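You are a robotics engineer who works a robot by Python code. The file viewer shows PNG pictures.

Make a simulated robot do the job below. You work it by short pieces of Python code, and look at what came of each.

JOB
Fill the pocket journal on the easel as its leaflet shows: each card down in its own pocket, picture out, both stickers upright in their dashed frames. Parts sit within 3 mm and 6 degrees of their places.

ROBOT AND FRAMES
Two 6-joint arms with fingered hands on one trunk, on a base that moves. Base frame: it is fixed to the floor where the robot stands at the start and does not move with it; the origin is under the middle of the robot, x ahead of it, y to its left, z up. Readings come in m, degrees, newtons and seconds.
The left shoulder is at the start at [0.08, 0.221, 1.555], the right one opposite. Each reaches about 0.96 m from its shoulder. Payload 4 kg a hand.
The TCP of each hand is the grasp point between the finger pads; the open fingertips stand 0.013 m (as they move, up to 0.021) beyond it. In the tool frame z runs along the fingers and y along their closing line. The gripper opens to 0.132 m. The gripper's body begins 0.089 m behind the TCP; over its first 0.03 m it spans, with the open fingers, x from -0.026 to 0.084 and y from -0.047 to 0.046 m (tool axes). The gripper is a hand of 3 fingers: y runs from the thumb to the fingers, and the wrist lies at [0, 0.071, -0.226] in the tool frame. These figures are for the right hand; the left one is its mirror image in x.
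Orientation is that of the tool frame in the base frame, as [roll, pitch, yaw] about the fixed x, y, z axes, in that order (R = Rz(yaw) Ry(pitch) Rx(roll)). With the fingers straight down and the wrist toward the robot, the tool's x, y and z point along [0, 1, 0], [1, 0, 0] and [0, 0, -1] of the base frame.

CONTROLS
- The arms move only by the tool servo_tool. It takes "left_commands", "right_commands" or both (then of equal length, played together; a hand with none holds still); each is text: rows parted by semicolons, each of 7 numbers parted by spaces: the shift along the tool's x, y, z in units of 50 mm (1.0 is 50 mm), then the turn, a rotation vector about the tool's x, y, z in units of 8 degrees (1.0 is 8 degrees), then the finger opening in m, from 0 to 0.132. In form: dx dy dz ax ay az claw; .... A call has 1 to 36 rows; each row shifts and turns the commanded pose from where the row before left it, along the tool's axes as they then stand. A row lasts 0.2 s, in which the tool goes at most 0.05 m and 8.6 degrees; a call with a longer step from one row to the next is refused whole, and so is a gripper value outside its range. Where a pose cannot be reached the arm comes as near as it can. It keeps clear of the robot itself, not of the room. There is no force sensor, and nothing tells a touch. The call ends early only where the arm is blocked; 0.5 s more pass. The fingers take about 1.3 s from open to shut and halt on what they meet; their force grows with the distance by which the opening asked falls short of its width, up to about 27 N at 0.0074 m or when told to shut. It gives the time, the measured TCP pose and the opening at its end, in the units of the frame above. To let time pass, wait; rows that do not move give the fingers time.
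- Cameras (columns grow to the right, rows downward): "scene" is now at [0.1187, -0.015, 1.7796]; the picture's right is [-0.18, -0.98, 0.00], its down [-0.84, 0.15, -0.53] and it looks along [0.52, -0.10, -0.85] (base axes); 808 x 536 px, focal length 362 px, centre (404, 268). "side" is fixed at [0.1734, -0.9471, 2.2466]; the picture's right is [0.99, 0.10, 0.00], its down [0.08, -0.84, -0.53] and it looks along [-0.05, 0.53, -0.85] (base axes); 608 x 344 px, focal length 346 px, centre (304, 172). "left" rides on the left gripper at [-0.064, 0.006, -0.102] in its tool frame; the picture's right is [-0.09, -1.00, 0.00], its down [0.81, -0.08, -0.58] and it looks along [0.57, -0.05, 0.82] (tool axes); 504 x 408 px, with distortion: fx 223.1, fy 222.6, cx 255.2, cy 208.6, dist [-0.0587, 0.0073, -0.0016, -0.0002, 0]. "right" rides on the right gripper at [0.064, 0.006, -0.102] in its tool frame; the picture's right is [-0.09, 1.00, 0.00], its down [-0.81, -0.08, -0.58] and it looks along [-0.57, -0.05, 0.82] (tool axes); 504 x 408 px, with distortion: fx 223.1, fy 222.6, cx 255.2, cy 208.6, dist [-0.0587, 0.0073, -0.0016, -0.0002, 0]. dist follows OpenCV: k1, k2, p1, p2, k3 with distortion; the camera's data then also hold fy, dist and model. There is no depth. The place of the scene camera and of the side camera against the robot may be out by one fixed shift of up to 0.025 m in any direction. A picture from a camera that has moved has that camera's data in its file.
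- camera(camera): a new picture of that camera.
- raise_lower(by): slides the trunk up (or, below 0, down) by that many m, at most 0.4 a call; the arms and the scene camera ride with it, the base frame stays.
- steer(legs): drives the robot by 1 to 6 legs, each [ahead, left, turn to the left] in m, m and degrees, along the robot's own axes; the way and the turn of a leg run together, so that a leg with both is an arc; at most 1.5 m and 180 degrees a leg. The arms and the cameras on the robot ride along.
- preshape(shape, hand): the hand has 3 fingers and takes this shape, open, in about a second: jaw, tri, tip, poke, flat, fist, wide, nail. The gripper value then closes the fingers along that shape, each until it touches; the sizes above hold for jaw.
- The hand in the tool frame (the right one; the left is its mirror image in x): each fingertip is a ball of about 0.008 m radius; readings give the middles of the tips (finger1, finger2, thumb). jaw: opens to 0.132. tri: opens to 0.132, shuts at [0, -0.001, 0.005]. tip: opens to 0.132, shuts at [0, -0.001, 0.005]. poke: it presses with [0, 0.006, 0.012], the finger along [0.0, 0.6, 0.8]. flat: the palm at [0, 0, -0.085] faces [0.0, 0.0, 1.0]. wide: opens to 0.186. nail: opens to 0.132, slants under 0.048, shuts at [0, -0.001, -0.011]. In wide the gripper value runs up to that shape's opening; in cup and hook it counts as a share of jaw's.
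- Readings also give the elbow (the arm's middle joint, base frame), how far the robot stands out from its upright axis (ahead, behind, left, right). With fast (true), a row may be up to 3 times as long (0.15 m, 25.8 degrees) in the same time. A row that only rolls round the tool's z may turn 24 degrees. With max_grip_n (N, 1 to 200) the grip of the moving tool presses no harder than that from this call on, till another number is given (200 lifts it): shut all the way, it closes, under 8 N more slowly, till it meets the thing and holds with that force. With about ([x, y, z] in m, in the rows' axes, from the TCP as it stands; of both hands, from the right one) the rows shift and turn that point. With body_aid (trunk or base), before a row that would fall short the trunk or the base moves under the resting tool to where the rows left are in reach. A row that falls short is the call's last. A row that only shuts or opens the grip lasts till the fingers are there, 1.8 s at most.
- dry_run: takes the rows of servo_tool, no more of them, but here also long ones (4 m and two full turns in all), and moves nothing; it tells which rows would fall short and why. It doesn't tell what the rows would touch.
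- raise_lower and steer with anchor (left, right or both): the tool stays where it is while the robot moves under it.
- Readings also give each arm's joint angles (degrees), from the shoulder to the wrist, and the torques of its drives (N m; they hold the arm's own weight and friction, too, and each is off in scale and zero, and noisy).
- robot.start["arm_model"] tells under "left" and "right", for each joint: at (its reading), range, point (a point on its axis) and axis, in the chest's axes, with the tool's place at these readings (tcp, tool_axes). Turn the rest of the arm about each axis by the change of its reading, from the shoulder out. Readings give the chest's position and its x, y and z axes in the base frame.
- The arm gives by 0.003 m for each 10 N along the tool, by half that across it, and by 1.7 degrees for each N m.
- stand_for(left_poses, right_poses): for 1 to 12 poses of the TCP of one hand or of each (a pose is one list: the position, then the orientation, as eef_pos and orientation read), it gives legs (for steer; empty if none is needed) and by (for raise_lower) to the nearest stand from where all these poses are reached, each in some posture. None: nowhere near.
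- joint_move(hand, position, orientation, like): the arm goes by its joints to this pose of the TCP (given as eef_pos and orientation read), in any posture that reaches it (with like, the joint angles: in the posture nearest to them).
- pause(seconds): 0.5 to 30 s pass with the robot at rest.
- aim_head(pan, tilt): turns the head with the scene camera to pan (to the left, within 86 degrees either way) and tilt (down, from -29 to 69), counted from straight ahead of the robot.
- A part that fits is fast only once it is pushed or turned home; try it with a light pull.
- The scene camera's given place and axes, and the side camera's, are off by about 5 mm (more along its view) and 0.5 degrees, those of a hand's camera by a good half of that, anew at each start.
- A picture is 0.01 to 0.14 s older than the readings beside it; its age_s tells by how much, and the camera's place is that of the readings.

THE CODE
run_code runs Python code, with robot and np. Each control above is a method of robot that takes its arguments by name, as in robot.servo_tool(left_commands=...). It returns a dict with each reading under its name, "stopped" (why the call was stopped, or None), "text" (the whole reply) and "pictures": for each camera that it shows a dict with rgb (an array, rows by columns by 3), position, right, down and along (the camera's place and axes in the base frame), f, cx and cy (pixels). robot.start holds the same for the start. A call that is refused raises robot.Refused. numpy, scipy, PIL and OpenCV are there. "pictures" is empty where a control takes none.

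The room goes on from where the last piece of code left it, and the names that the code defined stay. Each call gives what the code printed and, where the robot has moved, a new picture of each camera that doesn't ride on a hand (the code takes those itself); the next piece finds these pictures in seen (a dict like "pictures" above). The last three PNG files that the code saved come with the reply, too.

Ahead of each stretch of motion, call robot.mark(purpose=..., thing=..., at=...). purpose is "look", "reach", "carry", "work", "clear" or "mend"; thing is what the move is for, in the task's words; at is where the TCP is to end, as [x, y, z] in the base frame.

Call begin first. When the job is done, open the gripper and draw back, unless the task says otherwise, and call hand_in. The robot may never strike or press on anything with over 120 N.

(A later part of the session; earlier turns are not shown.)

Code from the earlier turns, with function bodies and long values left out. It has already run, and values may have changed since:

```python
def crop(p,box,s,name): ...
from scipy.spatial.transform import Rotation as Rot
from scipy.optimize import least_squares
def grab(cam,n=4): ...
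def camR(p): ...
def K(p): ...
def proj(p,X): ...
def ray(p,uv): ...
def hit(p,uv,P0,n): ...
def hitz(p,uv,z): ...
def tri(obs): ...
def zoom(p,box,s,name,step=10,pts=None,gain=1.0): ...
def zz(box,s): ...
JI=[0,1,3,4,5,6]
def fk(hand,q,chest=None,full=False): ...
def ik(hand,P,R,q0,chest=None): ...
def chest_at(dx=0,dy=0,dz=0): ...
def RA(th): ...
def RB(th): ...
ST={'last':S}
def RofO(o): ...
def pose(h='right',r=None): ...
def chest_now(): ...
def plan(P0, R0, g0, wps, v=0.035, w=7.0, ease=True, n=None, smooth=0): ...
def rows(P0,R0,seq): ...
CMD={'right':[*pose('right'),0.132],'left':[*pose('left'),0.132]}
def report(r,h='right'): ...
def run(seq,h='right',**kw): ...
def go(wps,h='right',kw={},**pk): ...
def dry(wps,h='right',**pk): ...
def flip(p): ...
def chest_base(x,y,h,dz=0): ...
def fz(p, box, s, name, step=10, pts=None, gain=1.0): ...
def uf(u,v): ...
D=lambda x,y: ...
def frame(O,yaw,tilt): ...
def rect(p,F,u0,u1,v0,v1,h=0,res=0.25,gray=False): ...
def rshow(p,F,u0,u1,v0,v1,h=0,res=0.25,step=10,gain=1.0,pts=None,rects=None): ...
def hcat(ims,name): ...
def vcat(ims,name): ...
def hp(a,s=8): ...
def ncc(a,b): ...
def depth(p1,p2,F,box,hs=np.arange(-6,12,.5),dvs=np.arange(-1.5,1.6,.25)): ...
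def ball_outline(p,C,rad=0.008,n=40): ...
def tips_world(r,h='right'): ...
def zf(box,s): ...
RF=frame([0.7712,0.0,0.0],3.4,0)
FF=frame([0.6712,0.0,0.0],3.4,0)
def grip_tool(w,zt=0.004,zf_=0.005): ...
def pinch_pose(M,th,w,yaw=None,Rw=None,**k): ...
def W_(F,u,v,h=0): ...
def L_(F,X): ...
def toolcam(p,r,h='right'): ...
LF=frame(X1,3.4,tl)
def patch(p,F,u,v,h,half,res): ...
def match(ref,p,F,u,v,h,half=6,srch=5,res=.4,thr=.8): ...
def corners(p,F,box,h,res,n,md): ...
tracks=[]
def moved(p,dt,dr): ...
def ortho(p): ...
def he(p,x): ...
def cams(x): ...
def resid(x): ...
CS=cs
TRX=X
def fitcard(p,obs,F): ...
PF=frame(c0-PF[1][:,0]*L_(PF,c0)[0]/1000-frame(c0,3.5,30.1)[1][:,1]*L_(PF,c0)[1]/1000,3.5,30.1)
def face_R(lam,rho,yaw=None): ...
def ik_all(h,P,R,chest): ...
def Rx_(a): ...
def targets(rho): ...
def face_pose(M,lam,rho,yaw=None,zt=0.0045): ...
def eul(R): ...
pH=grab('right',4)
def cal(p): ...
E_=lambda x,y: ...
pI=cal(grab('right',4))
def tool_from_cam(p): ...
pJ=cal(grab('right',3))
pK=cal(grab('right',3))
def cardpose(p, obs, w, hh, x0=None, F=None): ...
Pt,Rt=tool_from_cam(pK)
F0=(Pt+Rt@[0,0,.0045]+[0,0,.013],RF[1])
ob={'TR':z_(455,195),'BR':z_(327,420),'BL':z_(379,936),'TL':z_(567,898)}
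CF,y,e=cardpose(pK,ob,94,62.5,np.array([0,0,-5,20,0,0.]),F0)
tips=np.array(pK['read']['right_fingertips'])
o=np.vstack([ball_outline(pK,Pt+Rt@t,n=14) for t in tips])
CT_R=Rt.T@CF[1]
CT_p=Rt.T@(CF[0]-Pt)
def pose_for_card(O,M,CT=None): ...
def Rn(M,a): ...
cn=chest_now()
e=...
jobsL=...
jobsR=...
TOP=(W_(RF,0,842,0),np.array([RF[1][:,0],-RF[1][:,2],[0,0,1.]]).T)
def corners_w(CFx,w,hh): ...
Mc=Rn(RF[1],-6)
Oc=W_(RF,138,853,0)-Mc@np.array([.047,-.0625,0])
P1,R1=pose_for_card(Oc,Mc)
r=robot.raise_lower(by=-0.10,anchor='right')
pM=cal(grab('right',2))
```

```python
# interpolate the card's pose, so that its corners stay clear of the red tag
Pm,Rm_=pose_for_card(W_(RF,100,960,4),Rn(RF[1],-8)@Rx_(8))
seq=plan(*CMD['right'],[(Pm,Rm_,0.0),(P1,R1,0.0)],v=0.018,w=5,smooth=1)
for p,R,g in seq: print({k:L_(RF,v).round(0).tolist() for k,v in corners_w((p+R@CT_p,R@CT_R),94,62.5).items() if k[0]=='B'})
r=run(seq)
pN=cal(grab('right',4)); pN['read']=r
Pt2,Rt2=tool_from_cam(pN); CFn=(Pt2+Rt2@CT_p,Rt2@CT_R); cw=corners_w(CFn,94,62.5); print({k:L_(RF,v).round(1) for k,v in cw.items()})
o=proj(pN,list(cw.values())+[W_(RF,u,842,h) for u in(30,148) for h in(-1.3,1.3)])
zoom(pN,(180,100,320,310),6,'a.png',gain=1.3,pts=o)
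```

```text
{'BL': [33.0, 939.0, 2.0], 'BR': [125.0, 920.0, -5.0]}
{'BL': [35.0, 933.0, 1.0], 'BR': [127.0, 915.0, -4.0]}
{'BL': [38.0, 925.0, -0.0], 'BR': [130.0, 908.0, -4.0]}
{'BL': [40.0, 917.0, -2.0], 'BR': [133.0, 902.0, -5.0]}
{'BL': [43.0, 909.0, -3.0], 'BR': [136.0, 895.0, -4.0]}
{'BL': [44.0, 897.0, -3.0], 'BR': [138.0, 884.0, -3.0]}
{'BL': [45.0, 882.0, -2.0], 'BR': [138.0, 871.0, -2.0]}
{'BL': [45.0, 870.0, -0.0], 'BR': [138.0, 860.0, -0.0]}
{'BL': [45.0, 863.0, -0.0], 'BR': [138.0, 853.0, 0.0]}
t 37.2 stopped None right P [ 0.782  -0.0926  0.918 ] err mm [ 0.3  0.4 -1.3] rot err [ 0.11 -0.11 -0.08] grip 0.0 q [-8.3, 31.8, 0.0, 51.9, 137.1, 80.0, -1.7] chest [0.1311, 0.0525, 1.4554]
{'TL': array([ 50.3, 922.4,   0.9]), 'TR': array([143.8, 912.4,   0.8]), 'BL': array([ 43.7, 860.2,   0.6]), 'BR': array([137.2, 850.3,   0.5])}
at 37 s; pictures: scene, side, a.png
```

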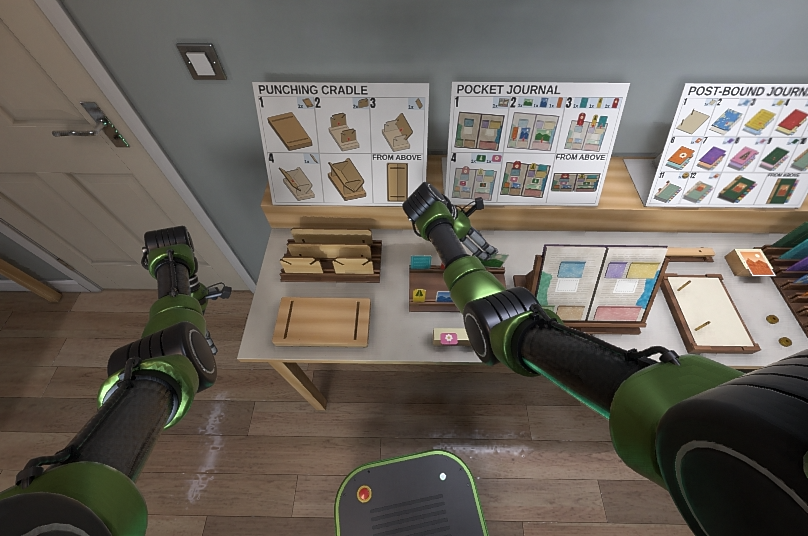

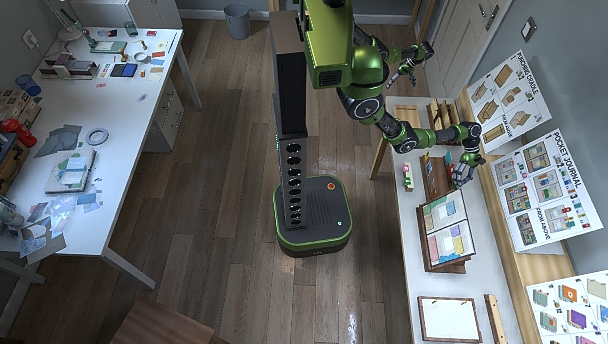

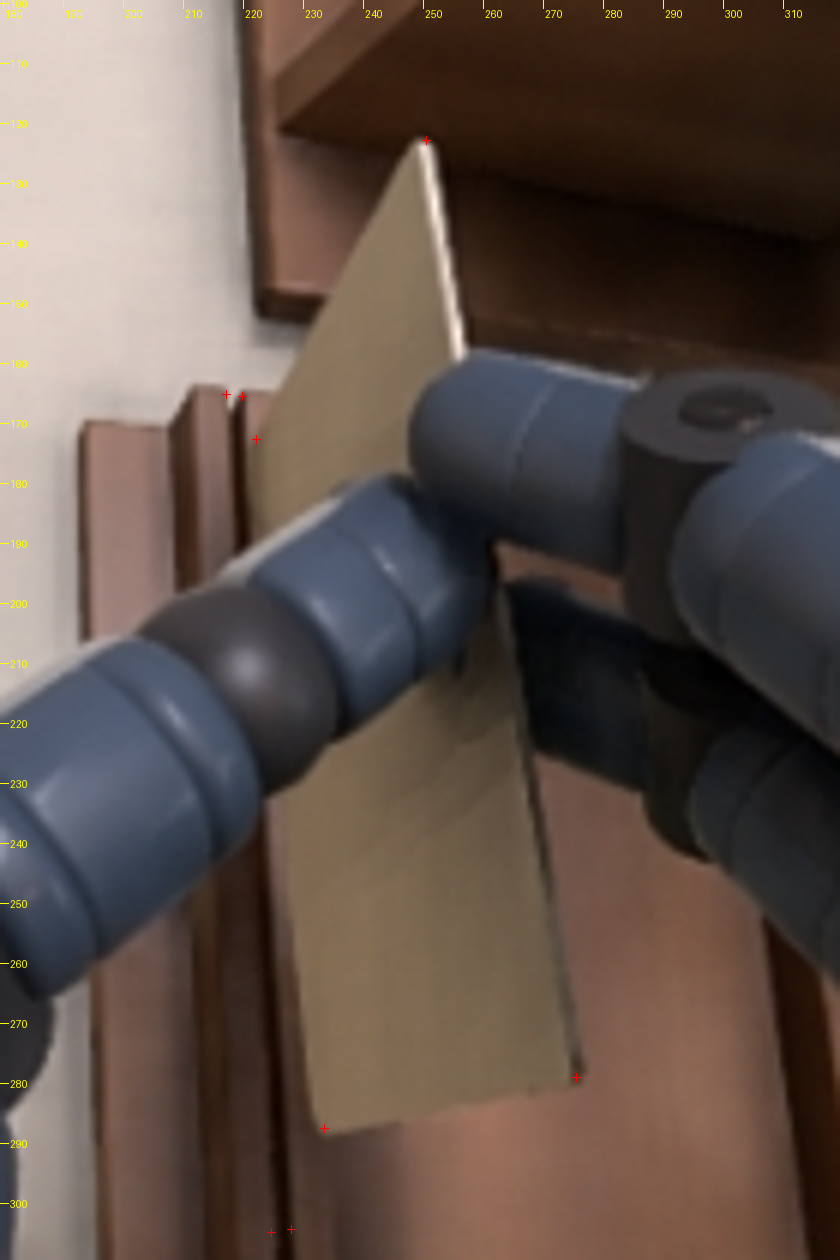

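```python
def shift(F,du,dv,dh,h='right',g=None):
    P,R,g0=CMD[h]; return (P+F[1]@np.array([du,dv,dh])/1000,R,g0 if g is None else g)
r=go([shift(RF,0,-6.5,-0.9)],v=0.004)
pO=cal(grab('right',4)); pO['read']=r
Pt2,Rt2=tool_from_cam(pO); CFn=(Pt2+Rt2@CT_p,Rt2@CT_R); cw=corners_w(CFn,94,62.5); print({k:L_(RF,v).round(1) for k,v in cw.items()})
o=proj(pO,list(cw.values())+[W_(RF,u,842,h) for u in(30,148) for h in(-1.3,1.3)])
hcat([zoom(pO,(200,150,245,215),13,None,gain=1.6,pts=o,step=5),zoom(pO,(205,245,250,310),13,None,gain=2,pts=o,step=5)],'a.png')
```

```text
t 38.7 stopped None right P [ 0.7832 -0.0922  0.9116] err mm [ 0.6  0.8 -1.2] rot err [ 0.08 -0.05 -0.04] grip 0.0 q [-8.3, 32.5, 0.0, 49.5, 136.8, 78.8, -0.6] chest [0.131, 0.0527, 1.4554]
{'TL': array([ 49.2, 917.5,  -1.4]), 'TR': array([142.7, 907.7,  -1.3]), 'BL': array([ 42.7, 855.4,  -1.5]), 'BR': array([136.2, 845.5,  -1.4])}
at 39 s; pictures: scene, side, a.png
```

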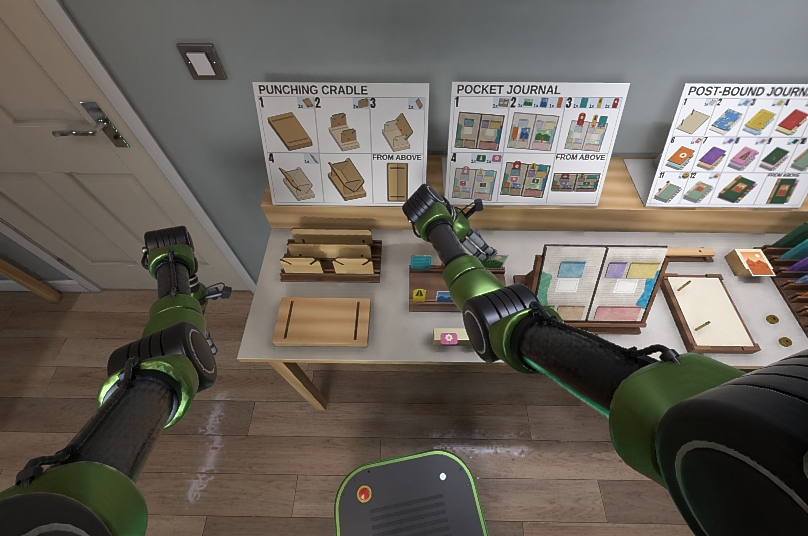

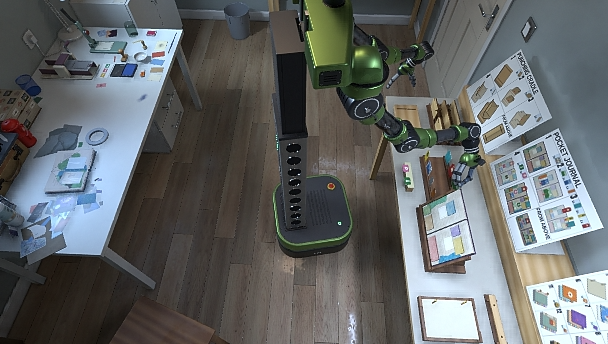

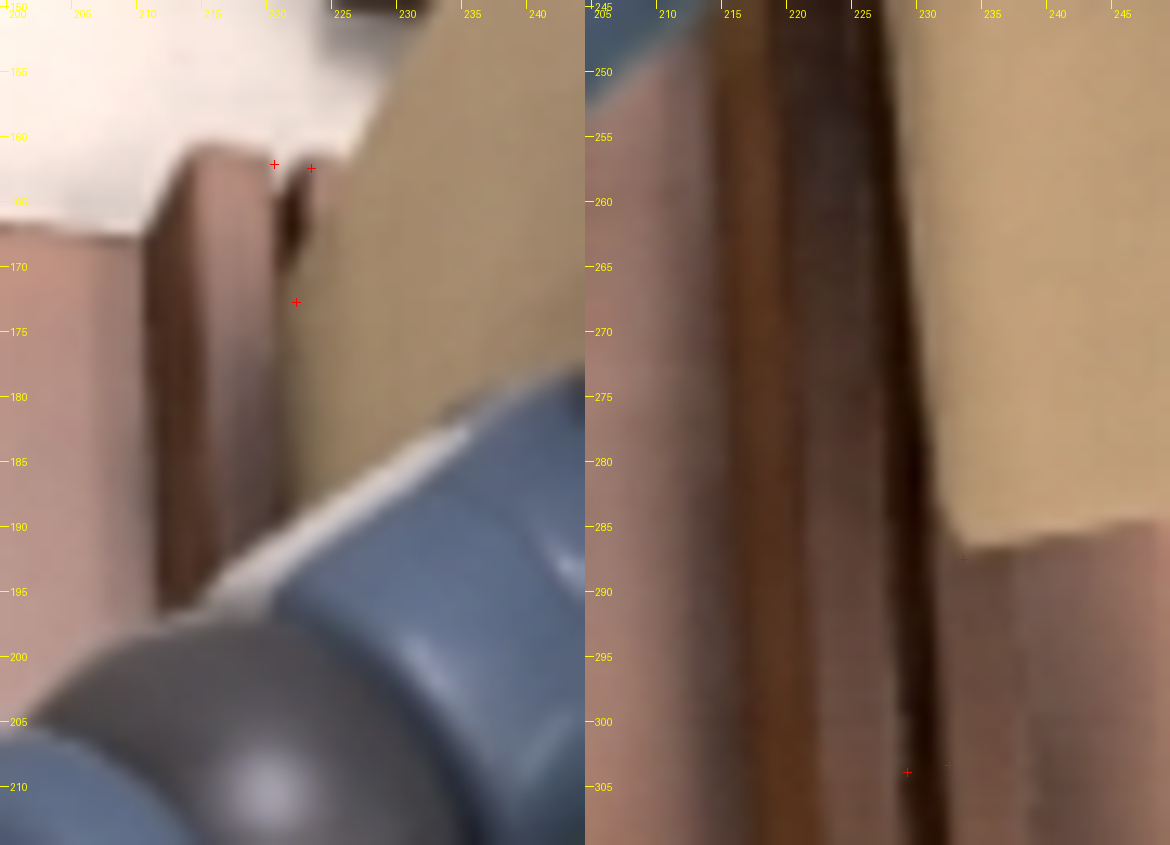

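```python
r=go([shift(RF,0,-1,0.45),shift(RF,0,-7,0.45)],v=0.003)
pP=cal(grab('right',4)); pP['read']=r
Pt2,Rt2=tool_from_cam(pP); CFn=(Pt2+Rt2@CT_p,Rt2@CT_R); cw=corners_w(CFn,94,62.5); print({k:L_(RF,v).round(1) for k,v in cw.items()})
o=proj(pP,list(cw.values())+[W_(RF,u,842,h) for u in(30,148) for h in(-1.3,1.3)])
hcat([zoom(pP,(200,150,245,215),13,None,gain=1.6,pts=o,step=5),zoom(pP,(205,245,250,310),13,None,gain=2,pts=o,step=5)],'a.png')
zoom(pP,(180,100,320,310),5,'b.png',gain=1.3,pts=o)
```

```text
t 39.8 stopped None right P [ 0.7834 -0.0918  0.9067] err mm [1.2 1.2 0.9] rot err [-0.18 -0.21 -0.04] grip 0.0 q [-8.3, 33.0, 0.0, 47.7, 136.4, 78.0, 0.4] chest [0.1296, 0.0523, 1.4548]
{'TL': array([ 50.7, 911.5,  -1.6]), 'TR': array([144.2, 902. ,  -1.4]), 'BL': array([ 44.4, 849.3,  -1.8]), 'BR': array([138. , 839.9,  -1.6])}
at 40 s; pictures: scene, side, a.png, b.png
```

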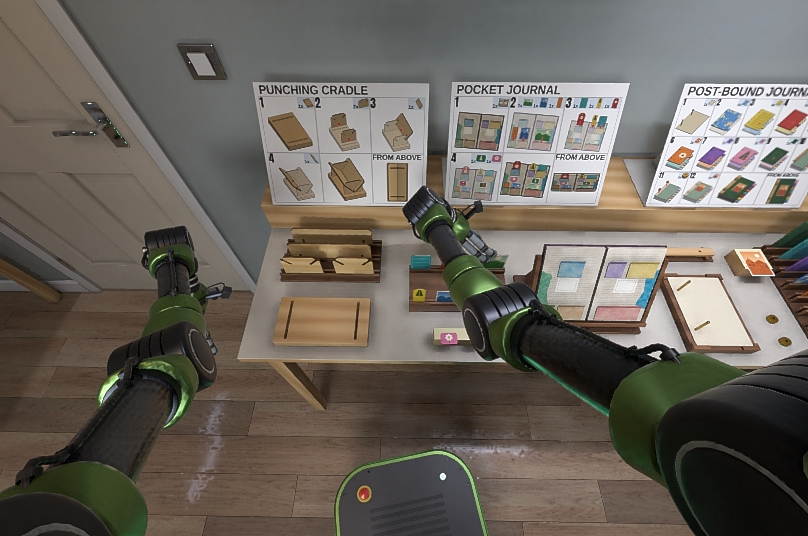

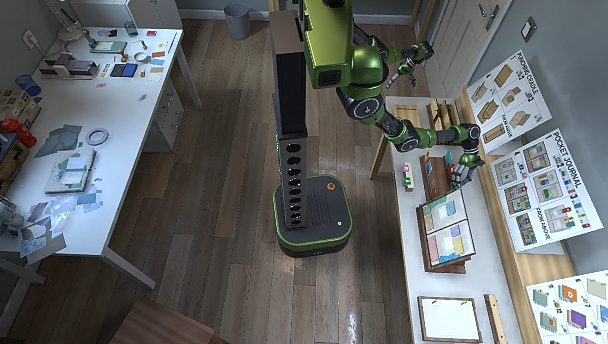

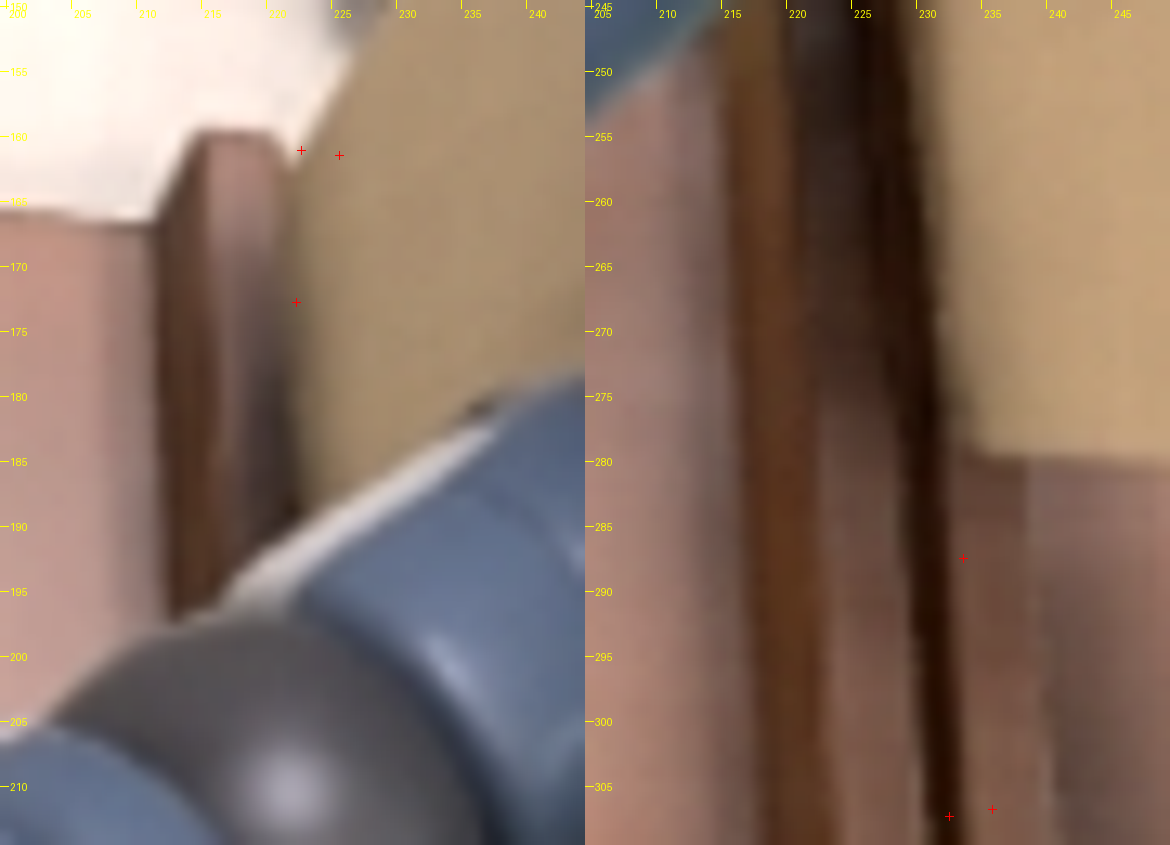

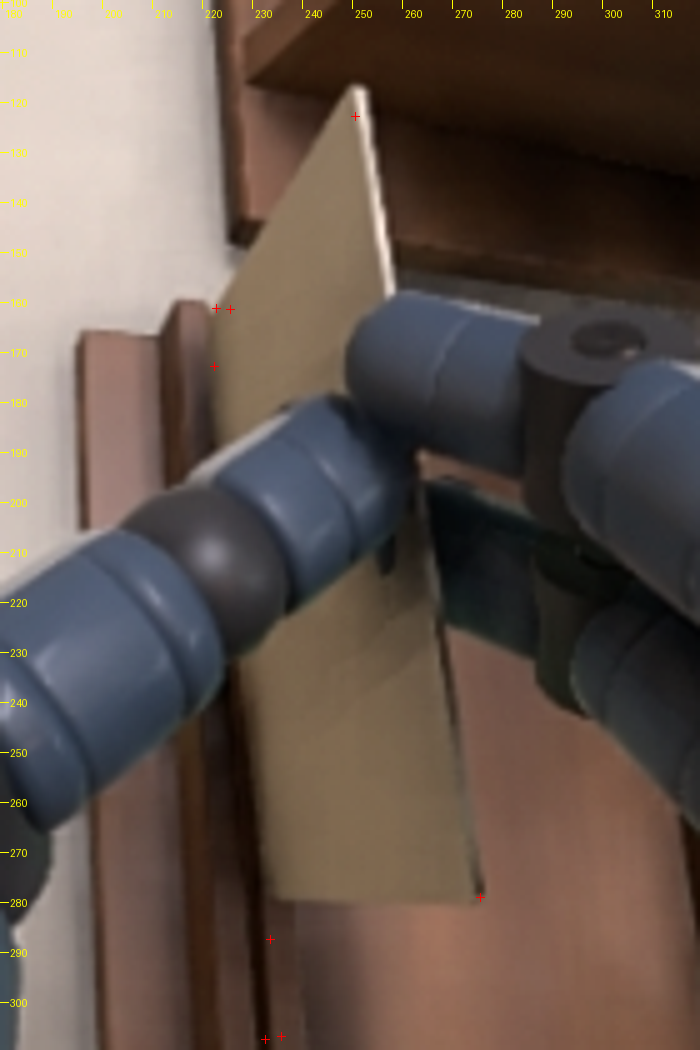

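```python
ob={'TR':(251.0,116.9),'TL':(275.6,280.2),'BL':(232.2,279.5),'BR':(221.6,161.5)}
CF2,y,e=cardpose(pP,ob,94,62.5,None,CFn); print(y,e)
print({k:L_(RF,v).round(1) for k,v in corners_w(CF2,94,62.5).items()})
for nm,t in zip(('f1','f2','thumb'),pP['read']['right_fingertips']): print(nm,L_(CF2,Pt2+Rt2@t).round(1))
vcat([rshow(p,TOP,20,160,-12,12,res=.11,gain=2.0,step=5) for p in (pN,pO,pP)],'a.png')
for p in (pN,pO,pP):
    for u0,u1 in((25,35),(50,60),(135,140),(143,147)):
        g=rect(p,TOP,u0,u1,-8,9,0,.5,True).mean(1)[::-1]; print(u0,g.round().astype(int))
    print()
```

```text
[0.2 0.7 1.4 0.4 2.4 6.2] 1.05
{'TL': array([ 49.8, 907.8,   0.1]), 'TR': array([143.7, 908.6,  -3.6]), 'BL': array([ 50.3, 845.3,  -0.7]), 'BR': array([144.2, 846.1,  -4.4])}
f1 [ 8.1  6.3 -2. ]
f2 [ -9.  -10.1   7. ]
thumb [-0.4 -6.5 -8.2]
25 [40 43 46 47 46 45 45 46 47 48 48 42 28 14  8 11 20 33 42 45 44 43 42 43 43 42 39 34 30 29 30 29 28 26]
50 [81 80 80 81 82 73 56 43 41 43 44 39 27 14  9 12 20 28 33 34 34 33 33 33 33 32 29 26 26 28 29 29 27 25]
135 [87 86 84 84 83 82 80 75 70 66 64 66 55 35 18 15 26 47 69 84 87 86 85 86 88 88 85 71 55 45 39 38 36 35]
143 [ 87  87  86  85  86  87  90  93  98 100 102  89  60  33  24  35  59  76  79  87  91  92  92  93  94  97  90  77  58  47  49  67  91 117]

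25 [40 40 41 43 44 43 42 42 42 43 43 43 38 25 13  8  9 15 25 37 43 41 40 40 40 41 41 40 34 29 27 27 27 27]
50 [79 78 78 77 76 75 74 72 70 67 65 62 50 30 13  8 10 15 21 25 26 25 26 27 28 28 27 26 24 24 26 28 28 27]
135 [85 84 84 84 85 85 84 83 82 80 78 75 74 72 70 66 62 55 53 60 70 73 75 75 77 78 79 75 65 51 41 35 34 32]
143 [85 84 85 85 85 86 85 84 83 81 79 81 74 58 38 25 29 48 66 79 87 90 91 91 92 92 93 89 79 63 50 47 60 80]

25 [40 39 38 38 40 45 48 48 47 47 47 47 48 48 46 37 23 11  8 11 25 41 47 45 45 45 46 46 48 48 43 36 29 27]
50 [76 75 75 74 72 70 68 66 65 62 59 54 48 42 35 23 12  8 10 12 14 17 20 23 24 25 26 27 28 29 27 27 28 29]
135 [88 88 88 88 88 88 87 87 87 87 86 85 84 82 80 77 75 70 66 61 58 56 54 54 55 56 57 59 62 62 59 53 47 43]
143 [88 88 88 88 88 88 89 89 90 90 89 87 86 84 83 81 78 76 73 70 70 72 77 82 84 85 86 88 88 88 78 62 49 48]
at 40 s; pictures: a.png
```

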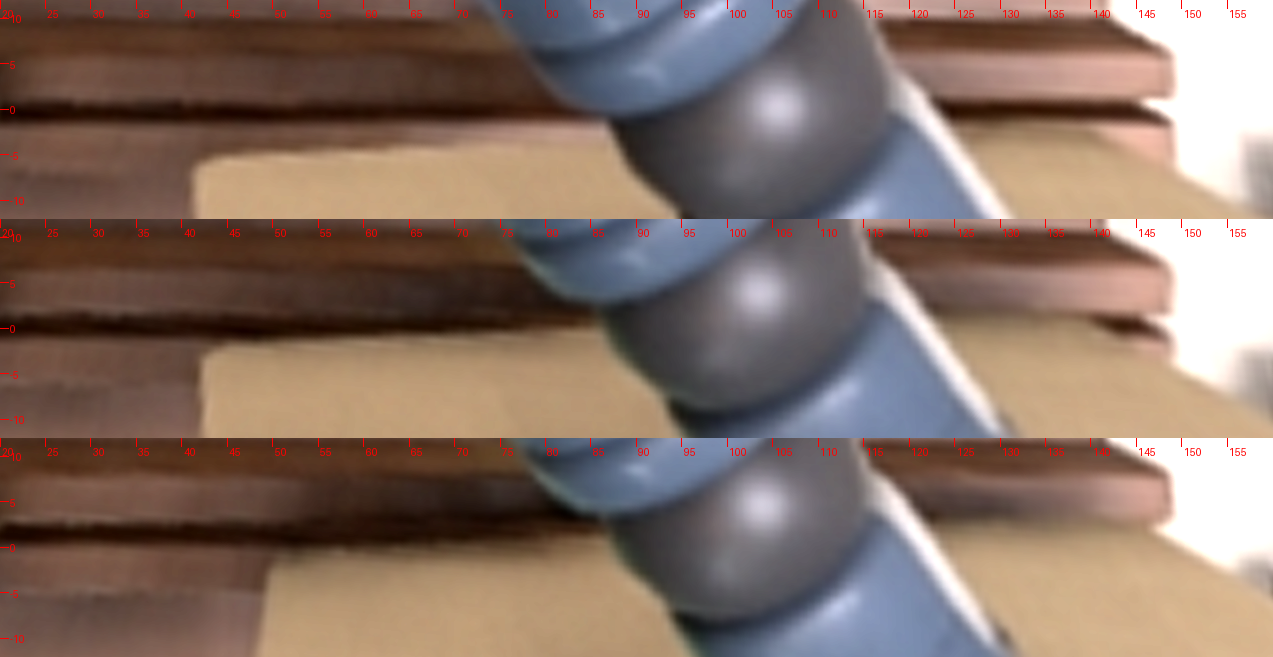

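```python
def about(X,Rm,d=np.zeros(3),h='right',g=None):
    P,R,g0=CMD[h]; return (X+Rm@(P-X)+d,Rm@R,g0 if g is None else g)
def rv(ax,deg): return Rot.from_rotvec(np.array(ax)*np.radians(deg)).as_matrix()
BLw=corners_w(CF2,94,62.5)['BL']+(CMD['right'][0]-Pt2)
w1=shift(RF,0,2,0)
w2=about(BLw,rv([0,0,1],-1.2)@rv(RF[1][:,2],5),RF[1]@np.array([0,2,-1.2])/1000)
r=go([w1,w2],v=0.004,w=2.5)
pQ=cal(grab('right',4)); pQ['read']=r
Pt2,Rt2=tool_from_cam(pQ)
vcat([rshow(p,TOP,20,160,-12,12,res=.11,gain=2.0,step=5) for p in (pP,pQ)],'a.png')
def prof(p):
    for u0,u1 in((25,35),(38,44),(54,60),(70,76),(135,140)):
        g=rect(p,TOP,u0,u1,-8,9,0,.5,True).mean(1)[::-1]; print('%3d'%u0,' '.join('%3d'%a for a in g))
    print('   ',' '.join('%3d'%a for a in np.arange(-7.5,9.1,.5)*10))
prof(pQ)
hcat([zoom(p,(205,105,290,295),6,None,gain=1.5) for p in (pP,pQ)],'b.png')
```

```text
t 41.1 stopped None right P [ 0.783  -0.0883  0.9093] err mm [ 0.7 -0.7 -2. ] rot err [ 0.14 -0.06  0.07] grip 0.0 q [-9.8, 36.5, 0.0, 39.5, 131.8, 78.3, 4.9] chest [0.1316, 0.0523, 1.4553]
 25  42  42  41  40  38  36  37  37  37  37  38  39  40  39  31  18   8   6  10  21  32  39  40  39  38  39  40  40  39  36  32  29  28  27
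 38  52  51  51  49  43  35  32  32  32  32  33  34  35  34  27  16   8   6  10  19  29  34  35  34  33  33  32  32  31  28  25  25  25  26
 54  79  79  79  78  78  77  77  76  75  74  72  70  66  62  57  53  48  38  23  15  12   8   6   8   9  10  11  12  12  13  18  24  27  28
 70  79  79  78  77  77  77  76  76  75  73  72  70  66  62  58  53  50  41  25  14  10   8   8   9  11  12  13  13  13  14  18  25  30  31
135  86  86  86  86  86  85  84  82  81  80  78  76  73  69  65  61  57  46  31  30  46  63  72  74  74  74  76  78  78  73  62  49  42  38
    -75 -70 -65 -60 -55 -50 -45 -40 -35 -30 -25 -20 -15 -10  -5   0   5  10  15  20  25  30  35  40  45  50  55  60  65  70  75  80  85  90
at 41 s; pictures: scene, side, a.png, b.png
```

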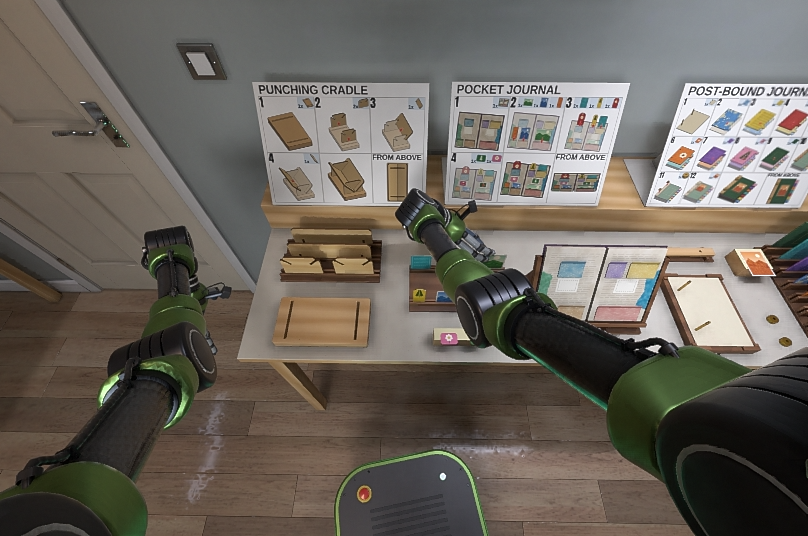

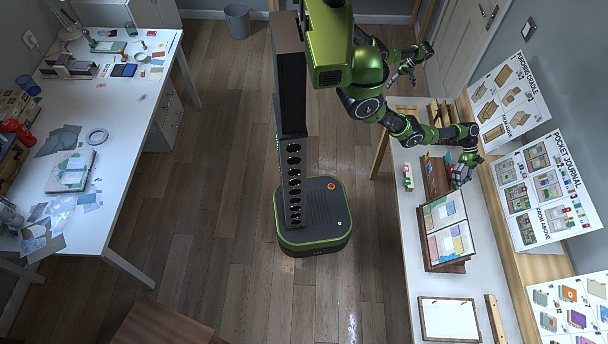

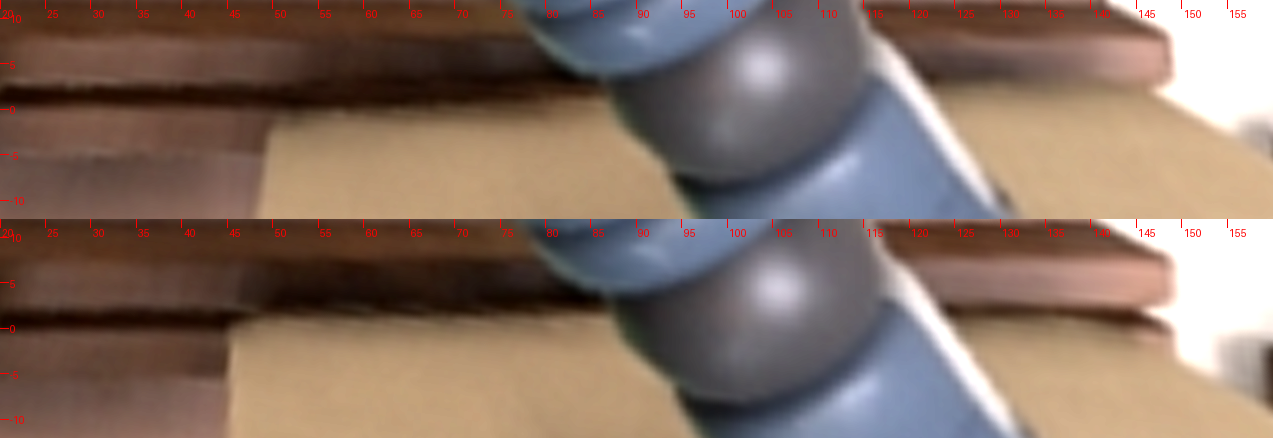

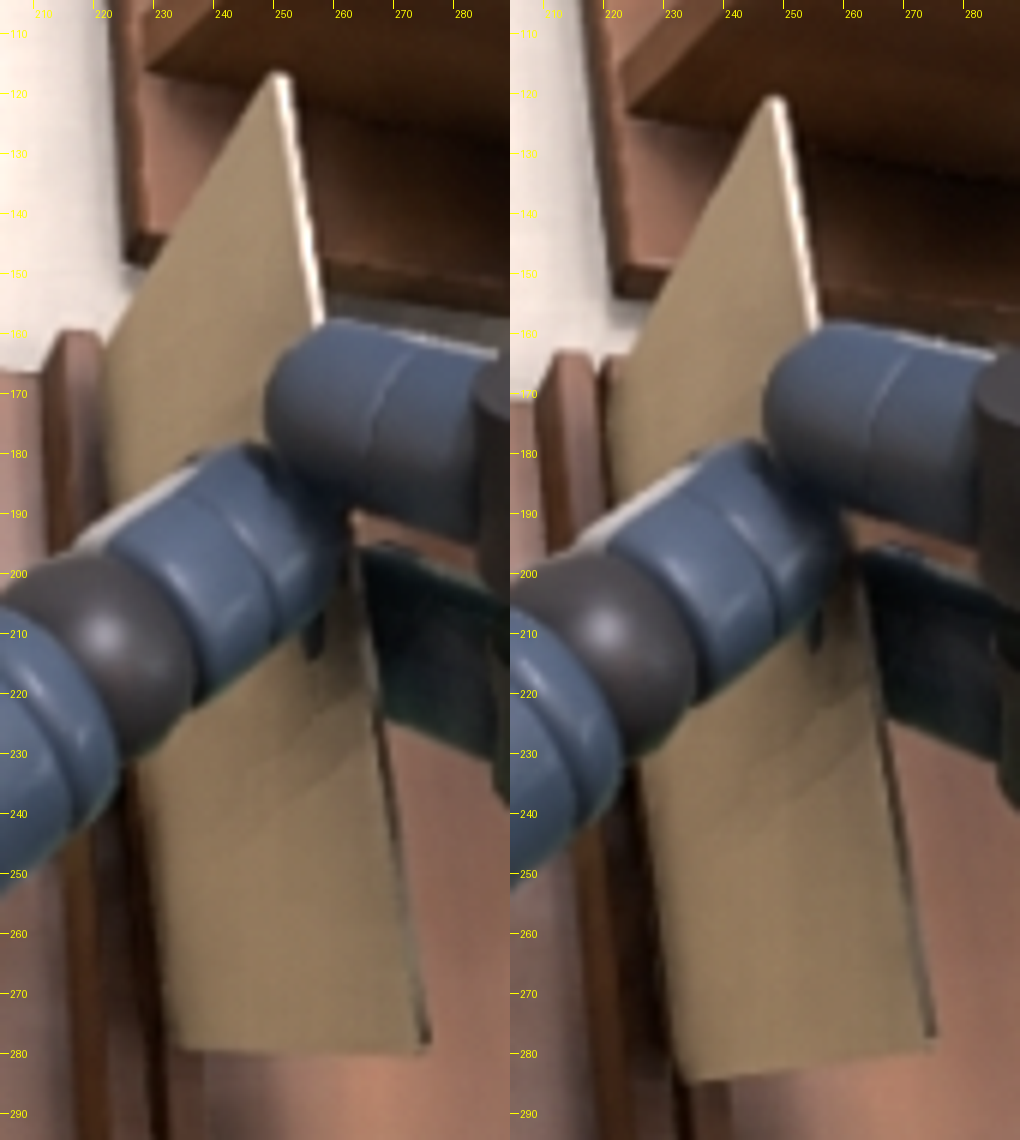

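```python
def localize(p,thr=.8,srch=5,use=None,verbose=True,st=.8,sr=.12):
    Xs=[];uv=[]
    for i,t in enumerate(tracks):
        if t['F'] is RF or t['F'] is FF: continue
        if use is not None and not use(t): continue
        leaf=t['F'] is LF; F=t['F']; l=L_(F,TRX[i])
        d=TRX[i]-p['position']
        if -(d@F[1][:,2])/np.linalg.norm(d)<.25: continue
        m=match(CS[t['ref']],p,F,l[0],l[1],l[2],14 if leaf else 6,srch+(2 if leaf else 0),.8 if leaf else .4,thr)
        if m is not None: Xs.append(TRX[i]); uv.append(m)
    if len(Xs)<5: print('few',len(Xs)); return p
    Xs=np.array(Xs);uv=np.array(uv)
    def f(y):
        e=(proj(moved(p,y[:3]/1000,np.radians(y[3:])),Xs)-uv).ravel()/.2
        return np.r_[e/np.sqrt(np.sqrt(1+e*e)),y[:3]/st,y[3:]/sr]
    s=least_squares(f,np.zeros(6),loss='soft_l1'); q=moved(p,s.x[:3]/1000,np.radians(s.x[3:]))
    if verbose: print('loc n',len(Xs),s.x.round(2),'sd',np.sqrt(np.diag(np.linalg.inv(s.jac.T@s.jac)))[:3].round(2),'med',np.median(np.abs(proj(q,Xs)-uv)).round(2))
    return q
qN,qO,qP,qQ=[localize(p) for p in(pN,pO,pP,pQ)]
z2=zz((205,105),6)
OBS={'N':(qN,{'TR':(250.3,122.8),'TL':(275.8,279.4),'BL':(232.2,288.2),'BR':(221.6,172.6)}),
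'P':(qP,{'TR':z2(281,72),'TL':z2(427,1052),'BL':(232.0,279.3),'BR':(221.6,162.5)}),
'Q':(qQ,{'TR':z2(777-510,97),'TL':z2(934-510,1050),'BL':(231.6,285.0),'BR':(220.7,169.5)})}
for k,(p,ob) in OBS.items():
    c,y,e=cardpose(p,ob,94,62.5,None,CFn); print(k,e,{k:L_(RF,v).round(1).tolist() for k,v in corners_w(c,94,62.5).items()},'cam',L_(RF,p['position']).round(1))
prof(qP);prof(qQ)
```

```text
few 0
few 0
few 0
few 0
N 0.28 {'TL': [50.2, 923.0, 0.6], 'TR': [143.7, 912.8, 0.6], 'BL': [43.4, 860.8, -0.5], 'BR': [136.9, 850.7, -0.5]} cam [  57.3 1019.9  -53.4]
P 0.66 {'TL': [50.1, 908.2, -0.0], 'TR': [144.1, 908.3, -3.3], 'BL': [50.1, 845.7, -1.0], 'BR': [144.1, 845.8, -4.2]} cam [  57.2 1008.9  -56.1]
Q 0.55 {'TL': [44.8, 909.6, -2.3], 'TR': [138.8, 910.5, -2.2], 'BL': [45.4, 847.1, -3.2], 'BR': [139.4, 848.0, -3.1]} cam [  44.6 1008.2  -57. ]
 25  40  39  38  37  39  45  48  47  47  46  46  46  47  48  45  36  22  11   7  11  24  41  46  44  44  45  45  46  47  48  43  35  29  27
 38  45  44  43  43  43  44  43  41  40  40  39  40  41  41  39  31  19  10   8  10  20  33  40  40  40  41  41  43  44  45  41  34  28  27
 54  76  75  74  74  72  70  68  66  64  62  60  57  52  45  38  24  12   9  10  12  12  13  15  18  20  22  22  23  23  24  25  26  27  28
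 70  78  78  77  77  76  76  75  73  72  70  67  62  54  47  39  34  25  15  10  10  10   7   7  10  13  16  18  19  20  21  22  23  28  32
135  87  87  88  88  87  87  87  87  87  86  86  85  83  82  79  77  74  70  65  60  58  55  54  54  54  55  57  58  61  62  59  52  47  42
    -75 -70 -65 -60 -55 -50 -45 -40 -35 -30 -25 -20 -15 -10  -5   0   5  10  15  20  25  30  35  40  45  50  55  60  65  70  75  80  85  90
 25  42  42  41  40  38  36  37  37  37  37  38  39  40  39  31  18   8   6  10  21  32  39  40  39  38  39  40  40  39  36  32  29  28  27
 38  52  51  51  49  43  35  32  32  32  32  33  34  35  34  27  16   8   6  10  19  29  34  35  34  33  33  32  32  31  28  25  25  25  26
 54  79  79  79  78  78  77  77  76  75  74  72  70  66  62  57  53  48  38  23  15  12   8   6   8   9  10  11  12  12  13  18  24  27  28
 70  79  79  78  77  77  77  76  76  75  73  72  70  66  62  58  53  50  41  25  14  10   8   8   9  11  12  13  13  13  14  18  25  30  31
135  86  86  86  86  86  85  84  82  81  80  78  76  73  69  65  61  57  46  31  30  46  63  72  74  74  74  76  78  78  73  62  49  42  38
    -75 -70 -65 -60 -55 -50 -45 -40 -35 -30 -25 -20 -15 -10  -5   0   5  10  15  20  25  30  35  40  45  50  55  60  65  70  75  80  85  90
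at 41 s; pictures: none, as the robot has not moved
```

```python
c,y,e=cardpose(pQ,OBS['Q'][1],94,62.5,None,CFn)
BLw=corners_w(c,94,62.5)['BL']+(CMD['right'][0]-tool_from_cam(pQ)[0])
r=go([about(BLw,rv(RF[1][:,2],2.5),RF[1]@np.array([0,-1.5,0.55])/1000)],v=0.002,w=1.2)
pR=cal(grab('right',4)); pR['read']=r
prof(pR); print(L_(RF,pR['position']),L_(RF,pO['position']))
vcat([rshow(p,TOP,20,160,-12,12,res=.11,gain=2.0,step=5) for p in (pQ,pR)],'a.png')
hcat([zoom(p,(205,105,290,295),6,None,gain=1.5) for p in (pQ,pR)],'b.png')
```

```text
t 42.3 stopped None right P [ 0.7824 -0.085   0.9103] err mm [ 0.9 -0.  -1.2] rot err [-0.18 -0.01  0.03] grip 0.0 q [-10.7, 39.0, 0.0, 33.5, 129.0, 78.0, 8.0] chest [0.1317, 0.0524, 1.4553]
 25  46  45  43  42  39  37  35  36  36  36  36  37  38  37  32  20  10   7   9  18  29  35  37  36  36  36  37  38  38  36  32  30  29  28
 38  55  54  54  52  46  37  33  31  32  32  33  33  34  33  27  17   9   7  10  16  23  28  29  28  29  29  29  29  29  27  25  25  26  26
 54  79  78  78  78  77  76  75  75  74  73  71  68  64  59  54  48  41  30  18  14  12   7   7   9  11  13  14  15  15  17  21  25  28  28
 70  78  77  77  77  77  76  76  75  74  73  71  68  63  58  52  48  41  27  15  11  10   8  10  13  17  20  21  22  24  23  23  28  33  33
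135  88  88  87  85  84  84  83  83  82  79  75  71  67  65  55  39  23  16  18  33  55  73  79  81  80  81  82  85  84  77  63  51  43  42
    -75 -70 -65 -60 -55 -50 -45 -40 -35 -30 -25 -20 -15 -10  -5   0   5  10  15  20  25  30  35  40  45  50  55  60  65  70  75  80  85  90
[  36.3984 1005.8758  -56.6311] [  56.12   1014.8961  -55.9697]
at 42 s; pictures: scene, side, a.png, b.png
```

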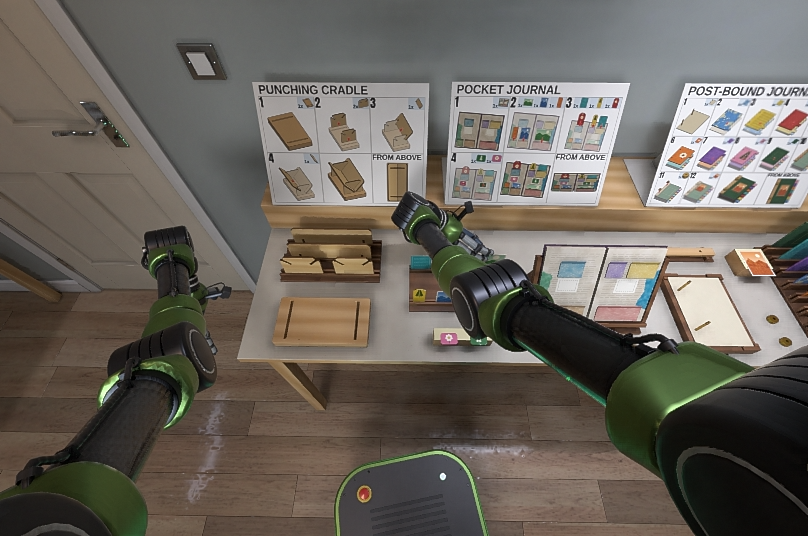

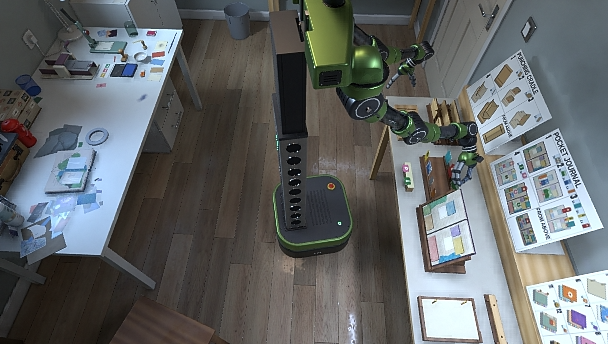

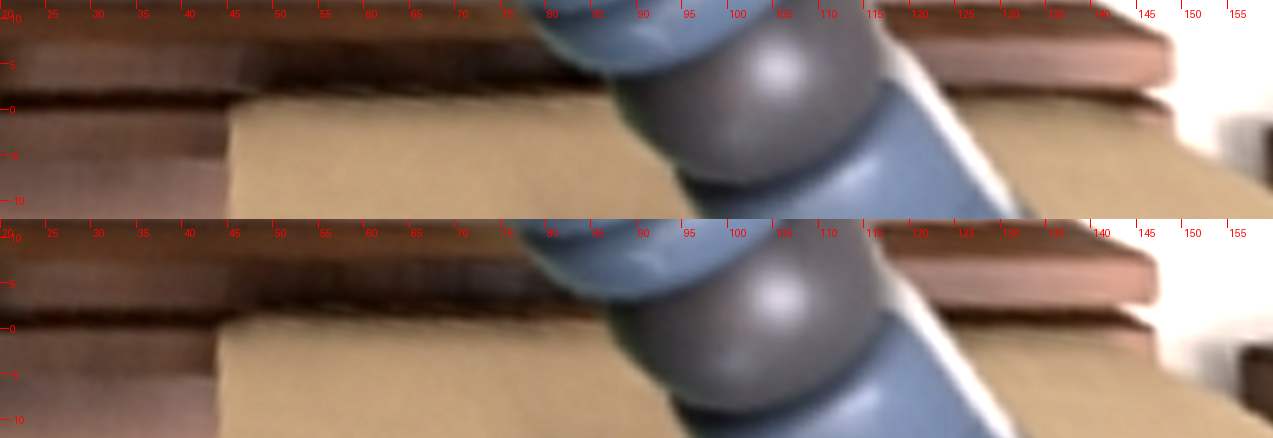

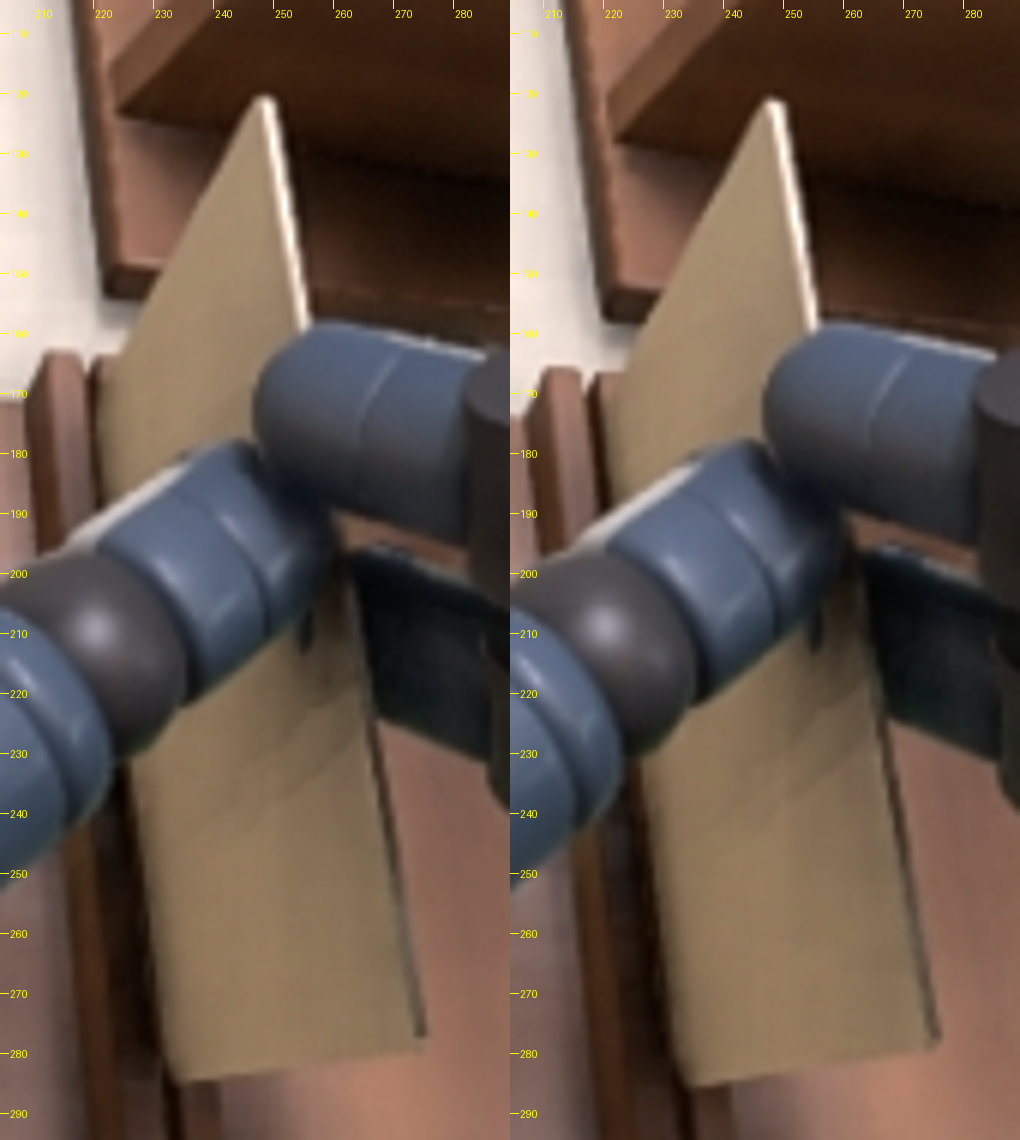

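```python
r=go([shift(RF,0,-4,0)],v=0.002)
pS=cal(grab('right',4)); pS['read']=r
prof(pS); print(L_(RF,pS['position']))
vcat([rshow(p,TOP,20,160,-12,12,res=.11,gain=2.0,step=5) for p in (pR,pS)],'a.png')
hcat([zoom(p,(205,105,290,295),6,None,gain=1.5) for p in (pR,pS)],'b.png')
```

```text
t 44.2 stopped None right P [ 0.7813 -0.0852  0.9056] err mm [-0.2 -0.2 -1.9] rot err [-0.09  0.04  0.04] grip 0.0 q [-10.7, 39.3, 0.0, 32.1, 128.8, 77.3, 8.7] chest [0.1316, 0.0523, 1.4553]
 25  40  40  39  38  37  36  35  35  35  35  35  36  36  33  24  13   8   8  14  23  32  36  36  36  36  37  38  38  38  35  31  28  28  27
 38  50  50  49  45  37  30  28  29  29  29  29  31  32  29  20  10   6   7  11  18  26  31  32  32  32  32  33  33  32  31  29  28  27  26
 54  77  76  76  75  75  74  73  73  72  71  70  68  66  63  60  55  49  45  39  26  11   6   8  12  16  18  19  21  22  22  24  26  27  27
 70  76  76  75  75  75  75  74  74  73  72  71  69  67  63  59  54  47  43  38  27  14  13  18  23  26  28  31  34  35  33  30  29  30  30
135  83  83  82  82  81  81  80  80  79  76  72  67  62  57  52  47  40  27  26  43  62  72  75  75  75  76  78  77  73  62  51  44  41  41
    -75 -70 -65 -60 -55 -50 -45 -40 -35 -30 -25 -20 -15 -10  -5   0   5  10  15  20  25  30  35  40  45  50  55  60  65  70  75  80  85  90
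[  37.4577 1001.6789  -55.8667]
at 44 s; pictures: scene, side, a.png, b.png
```

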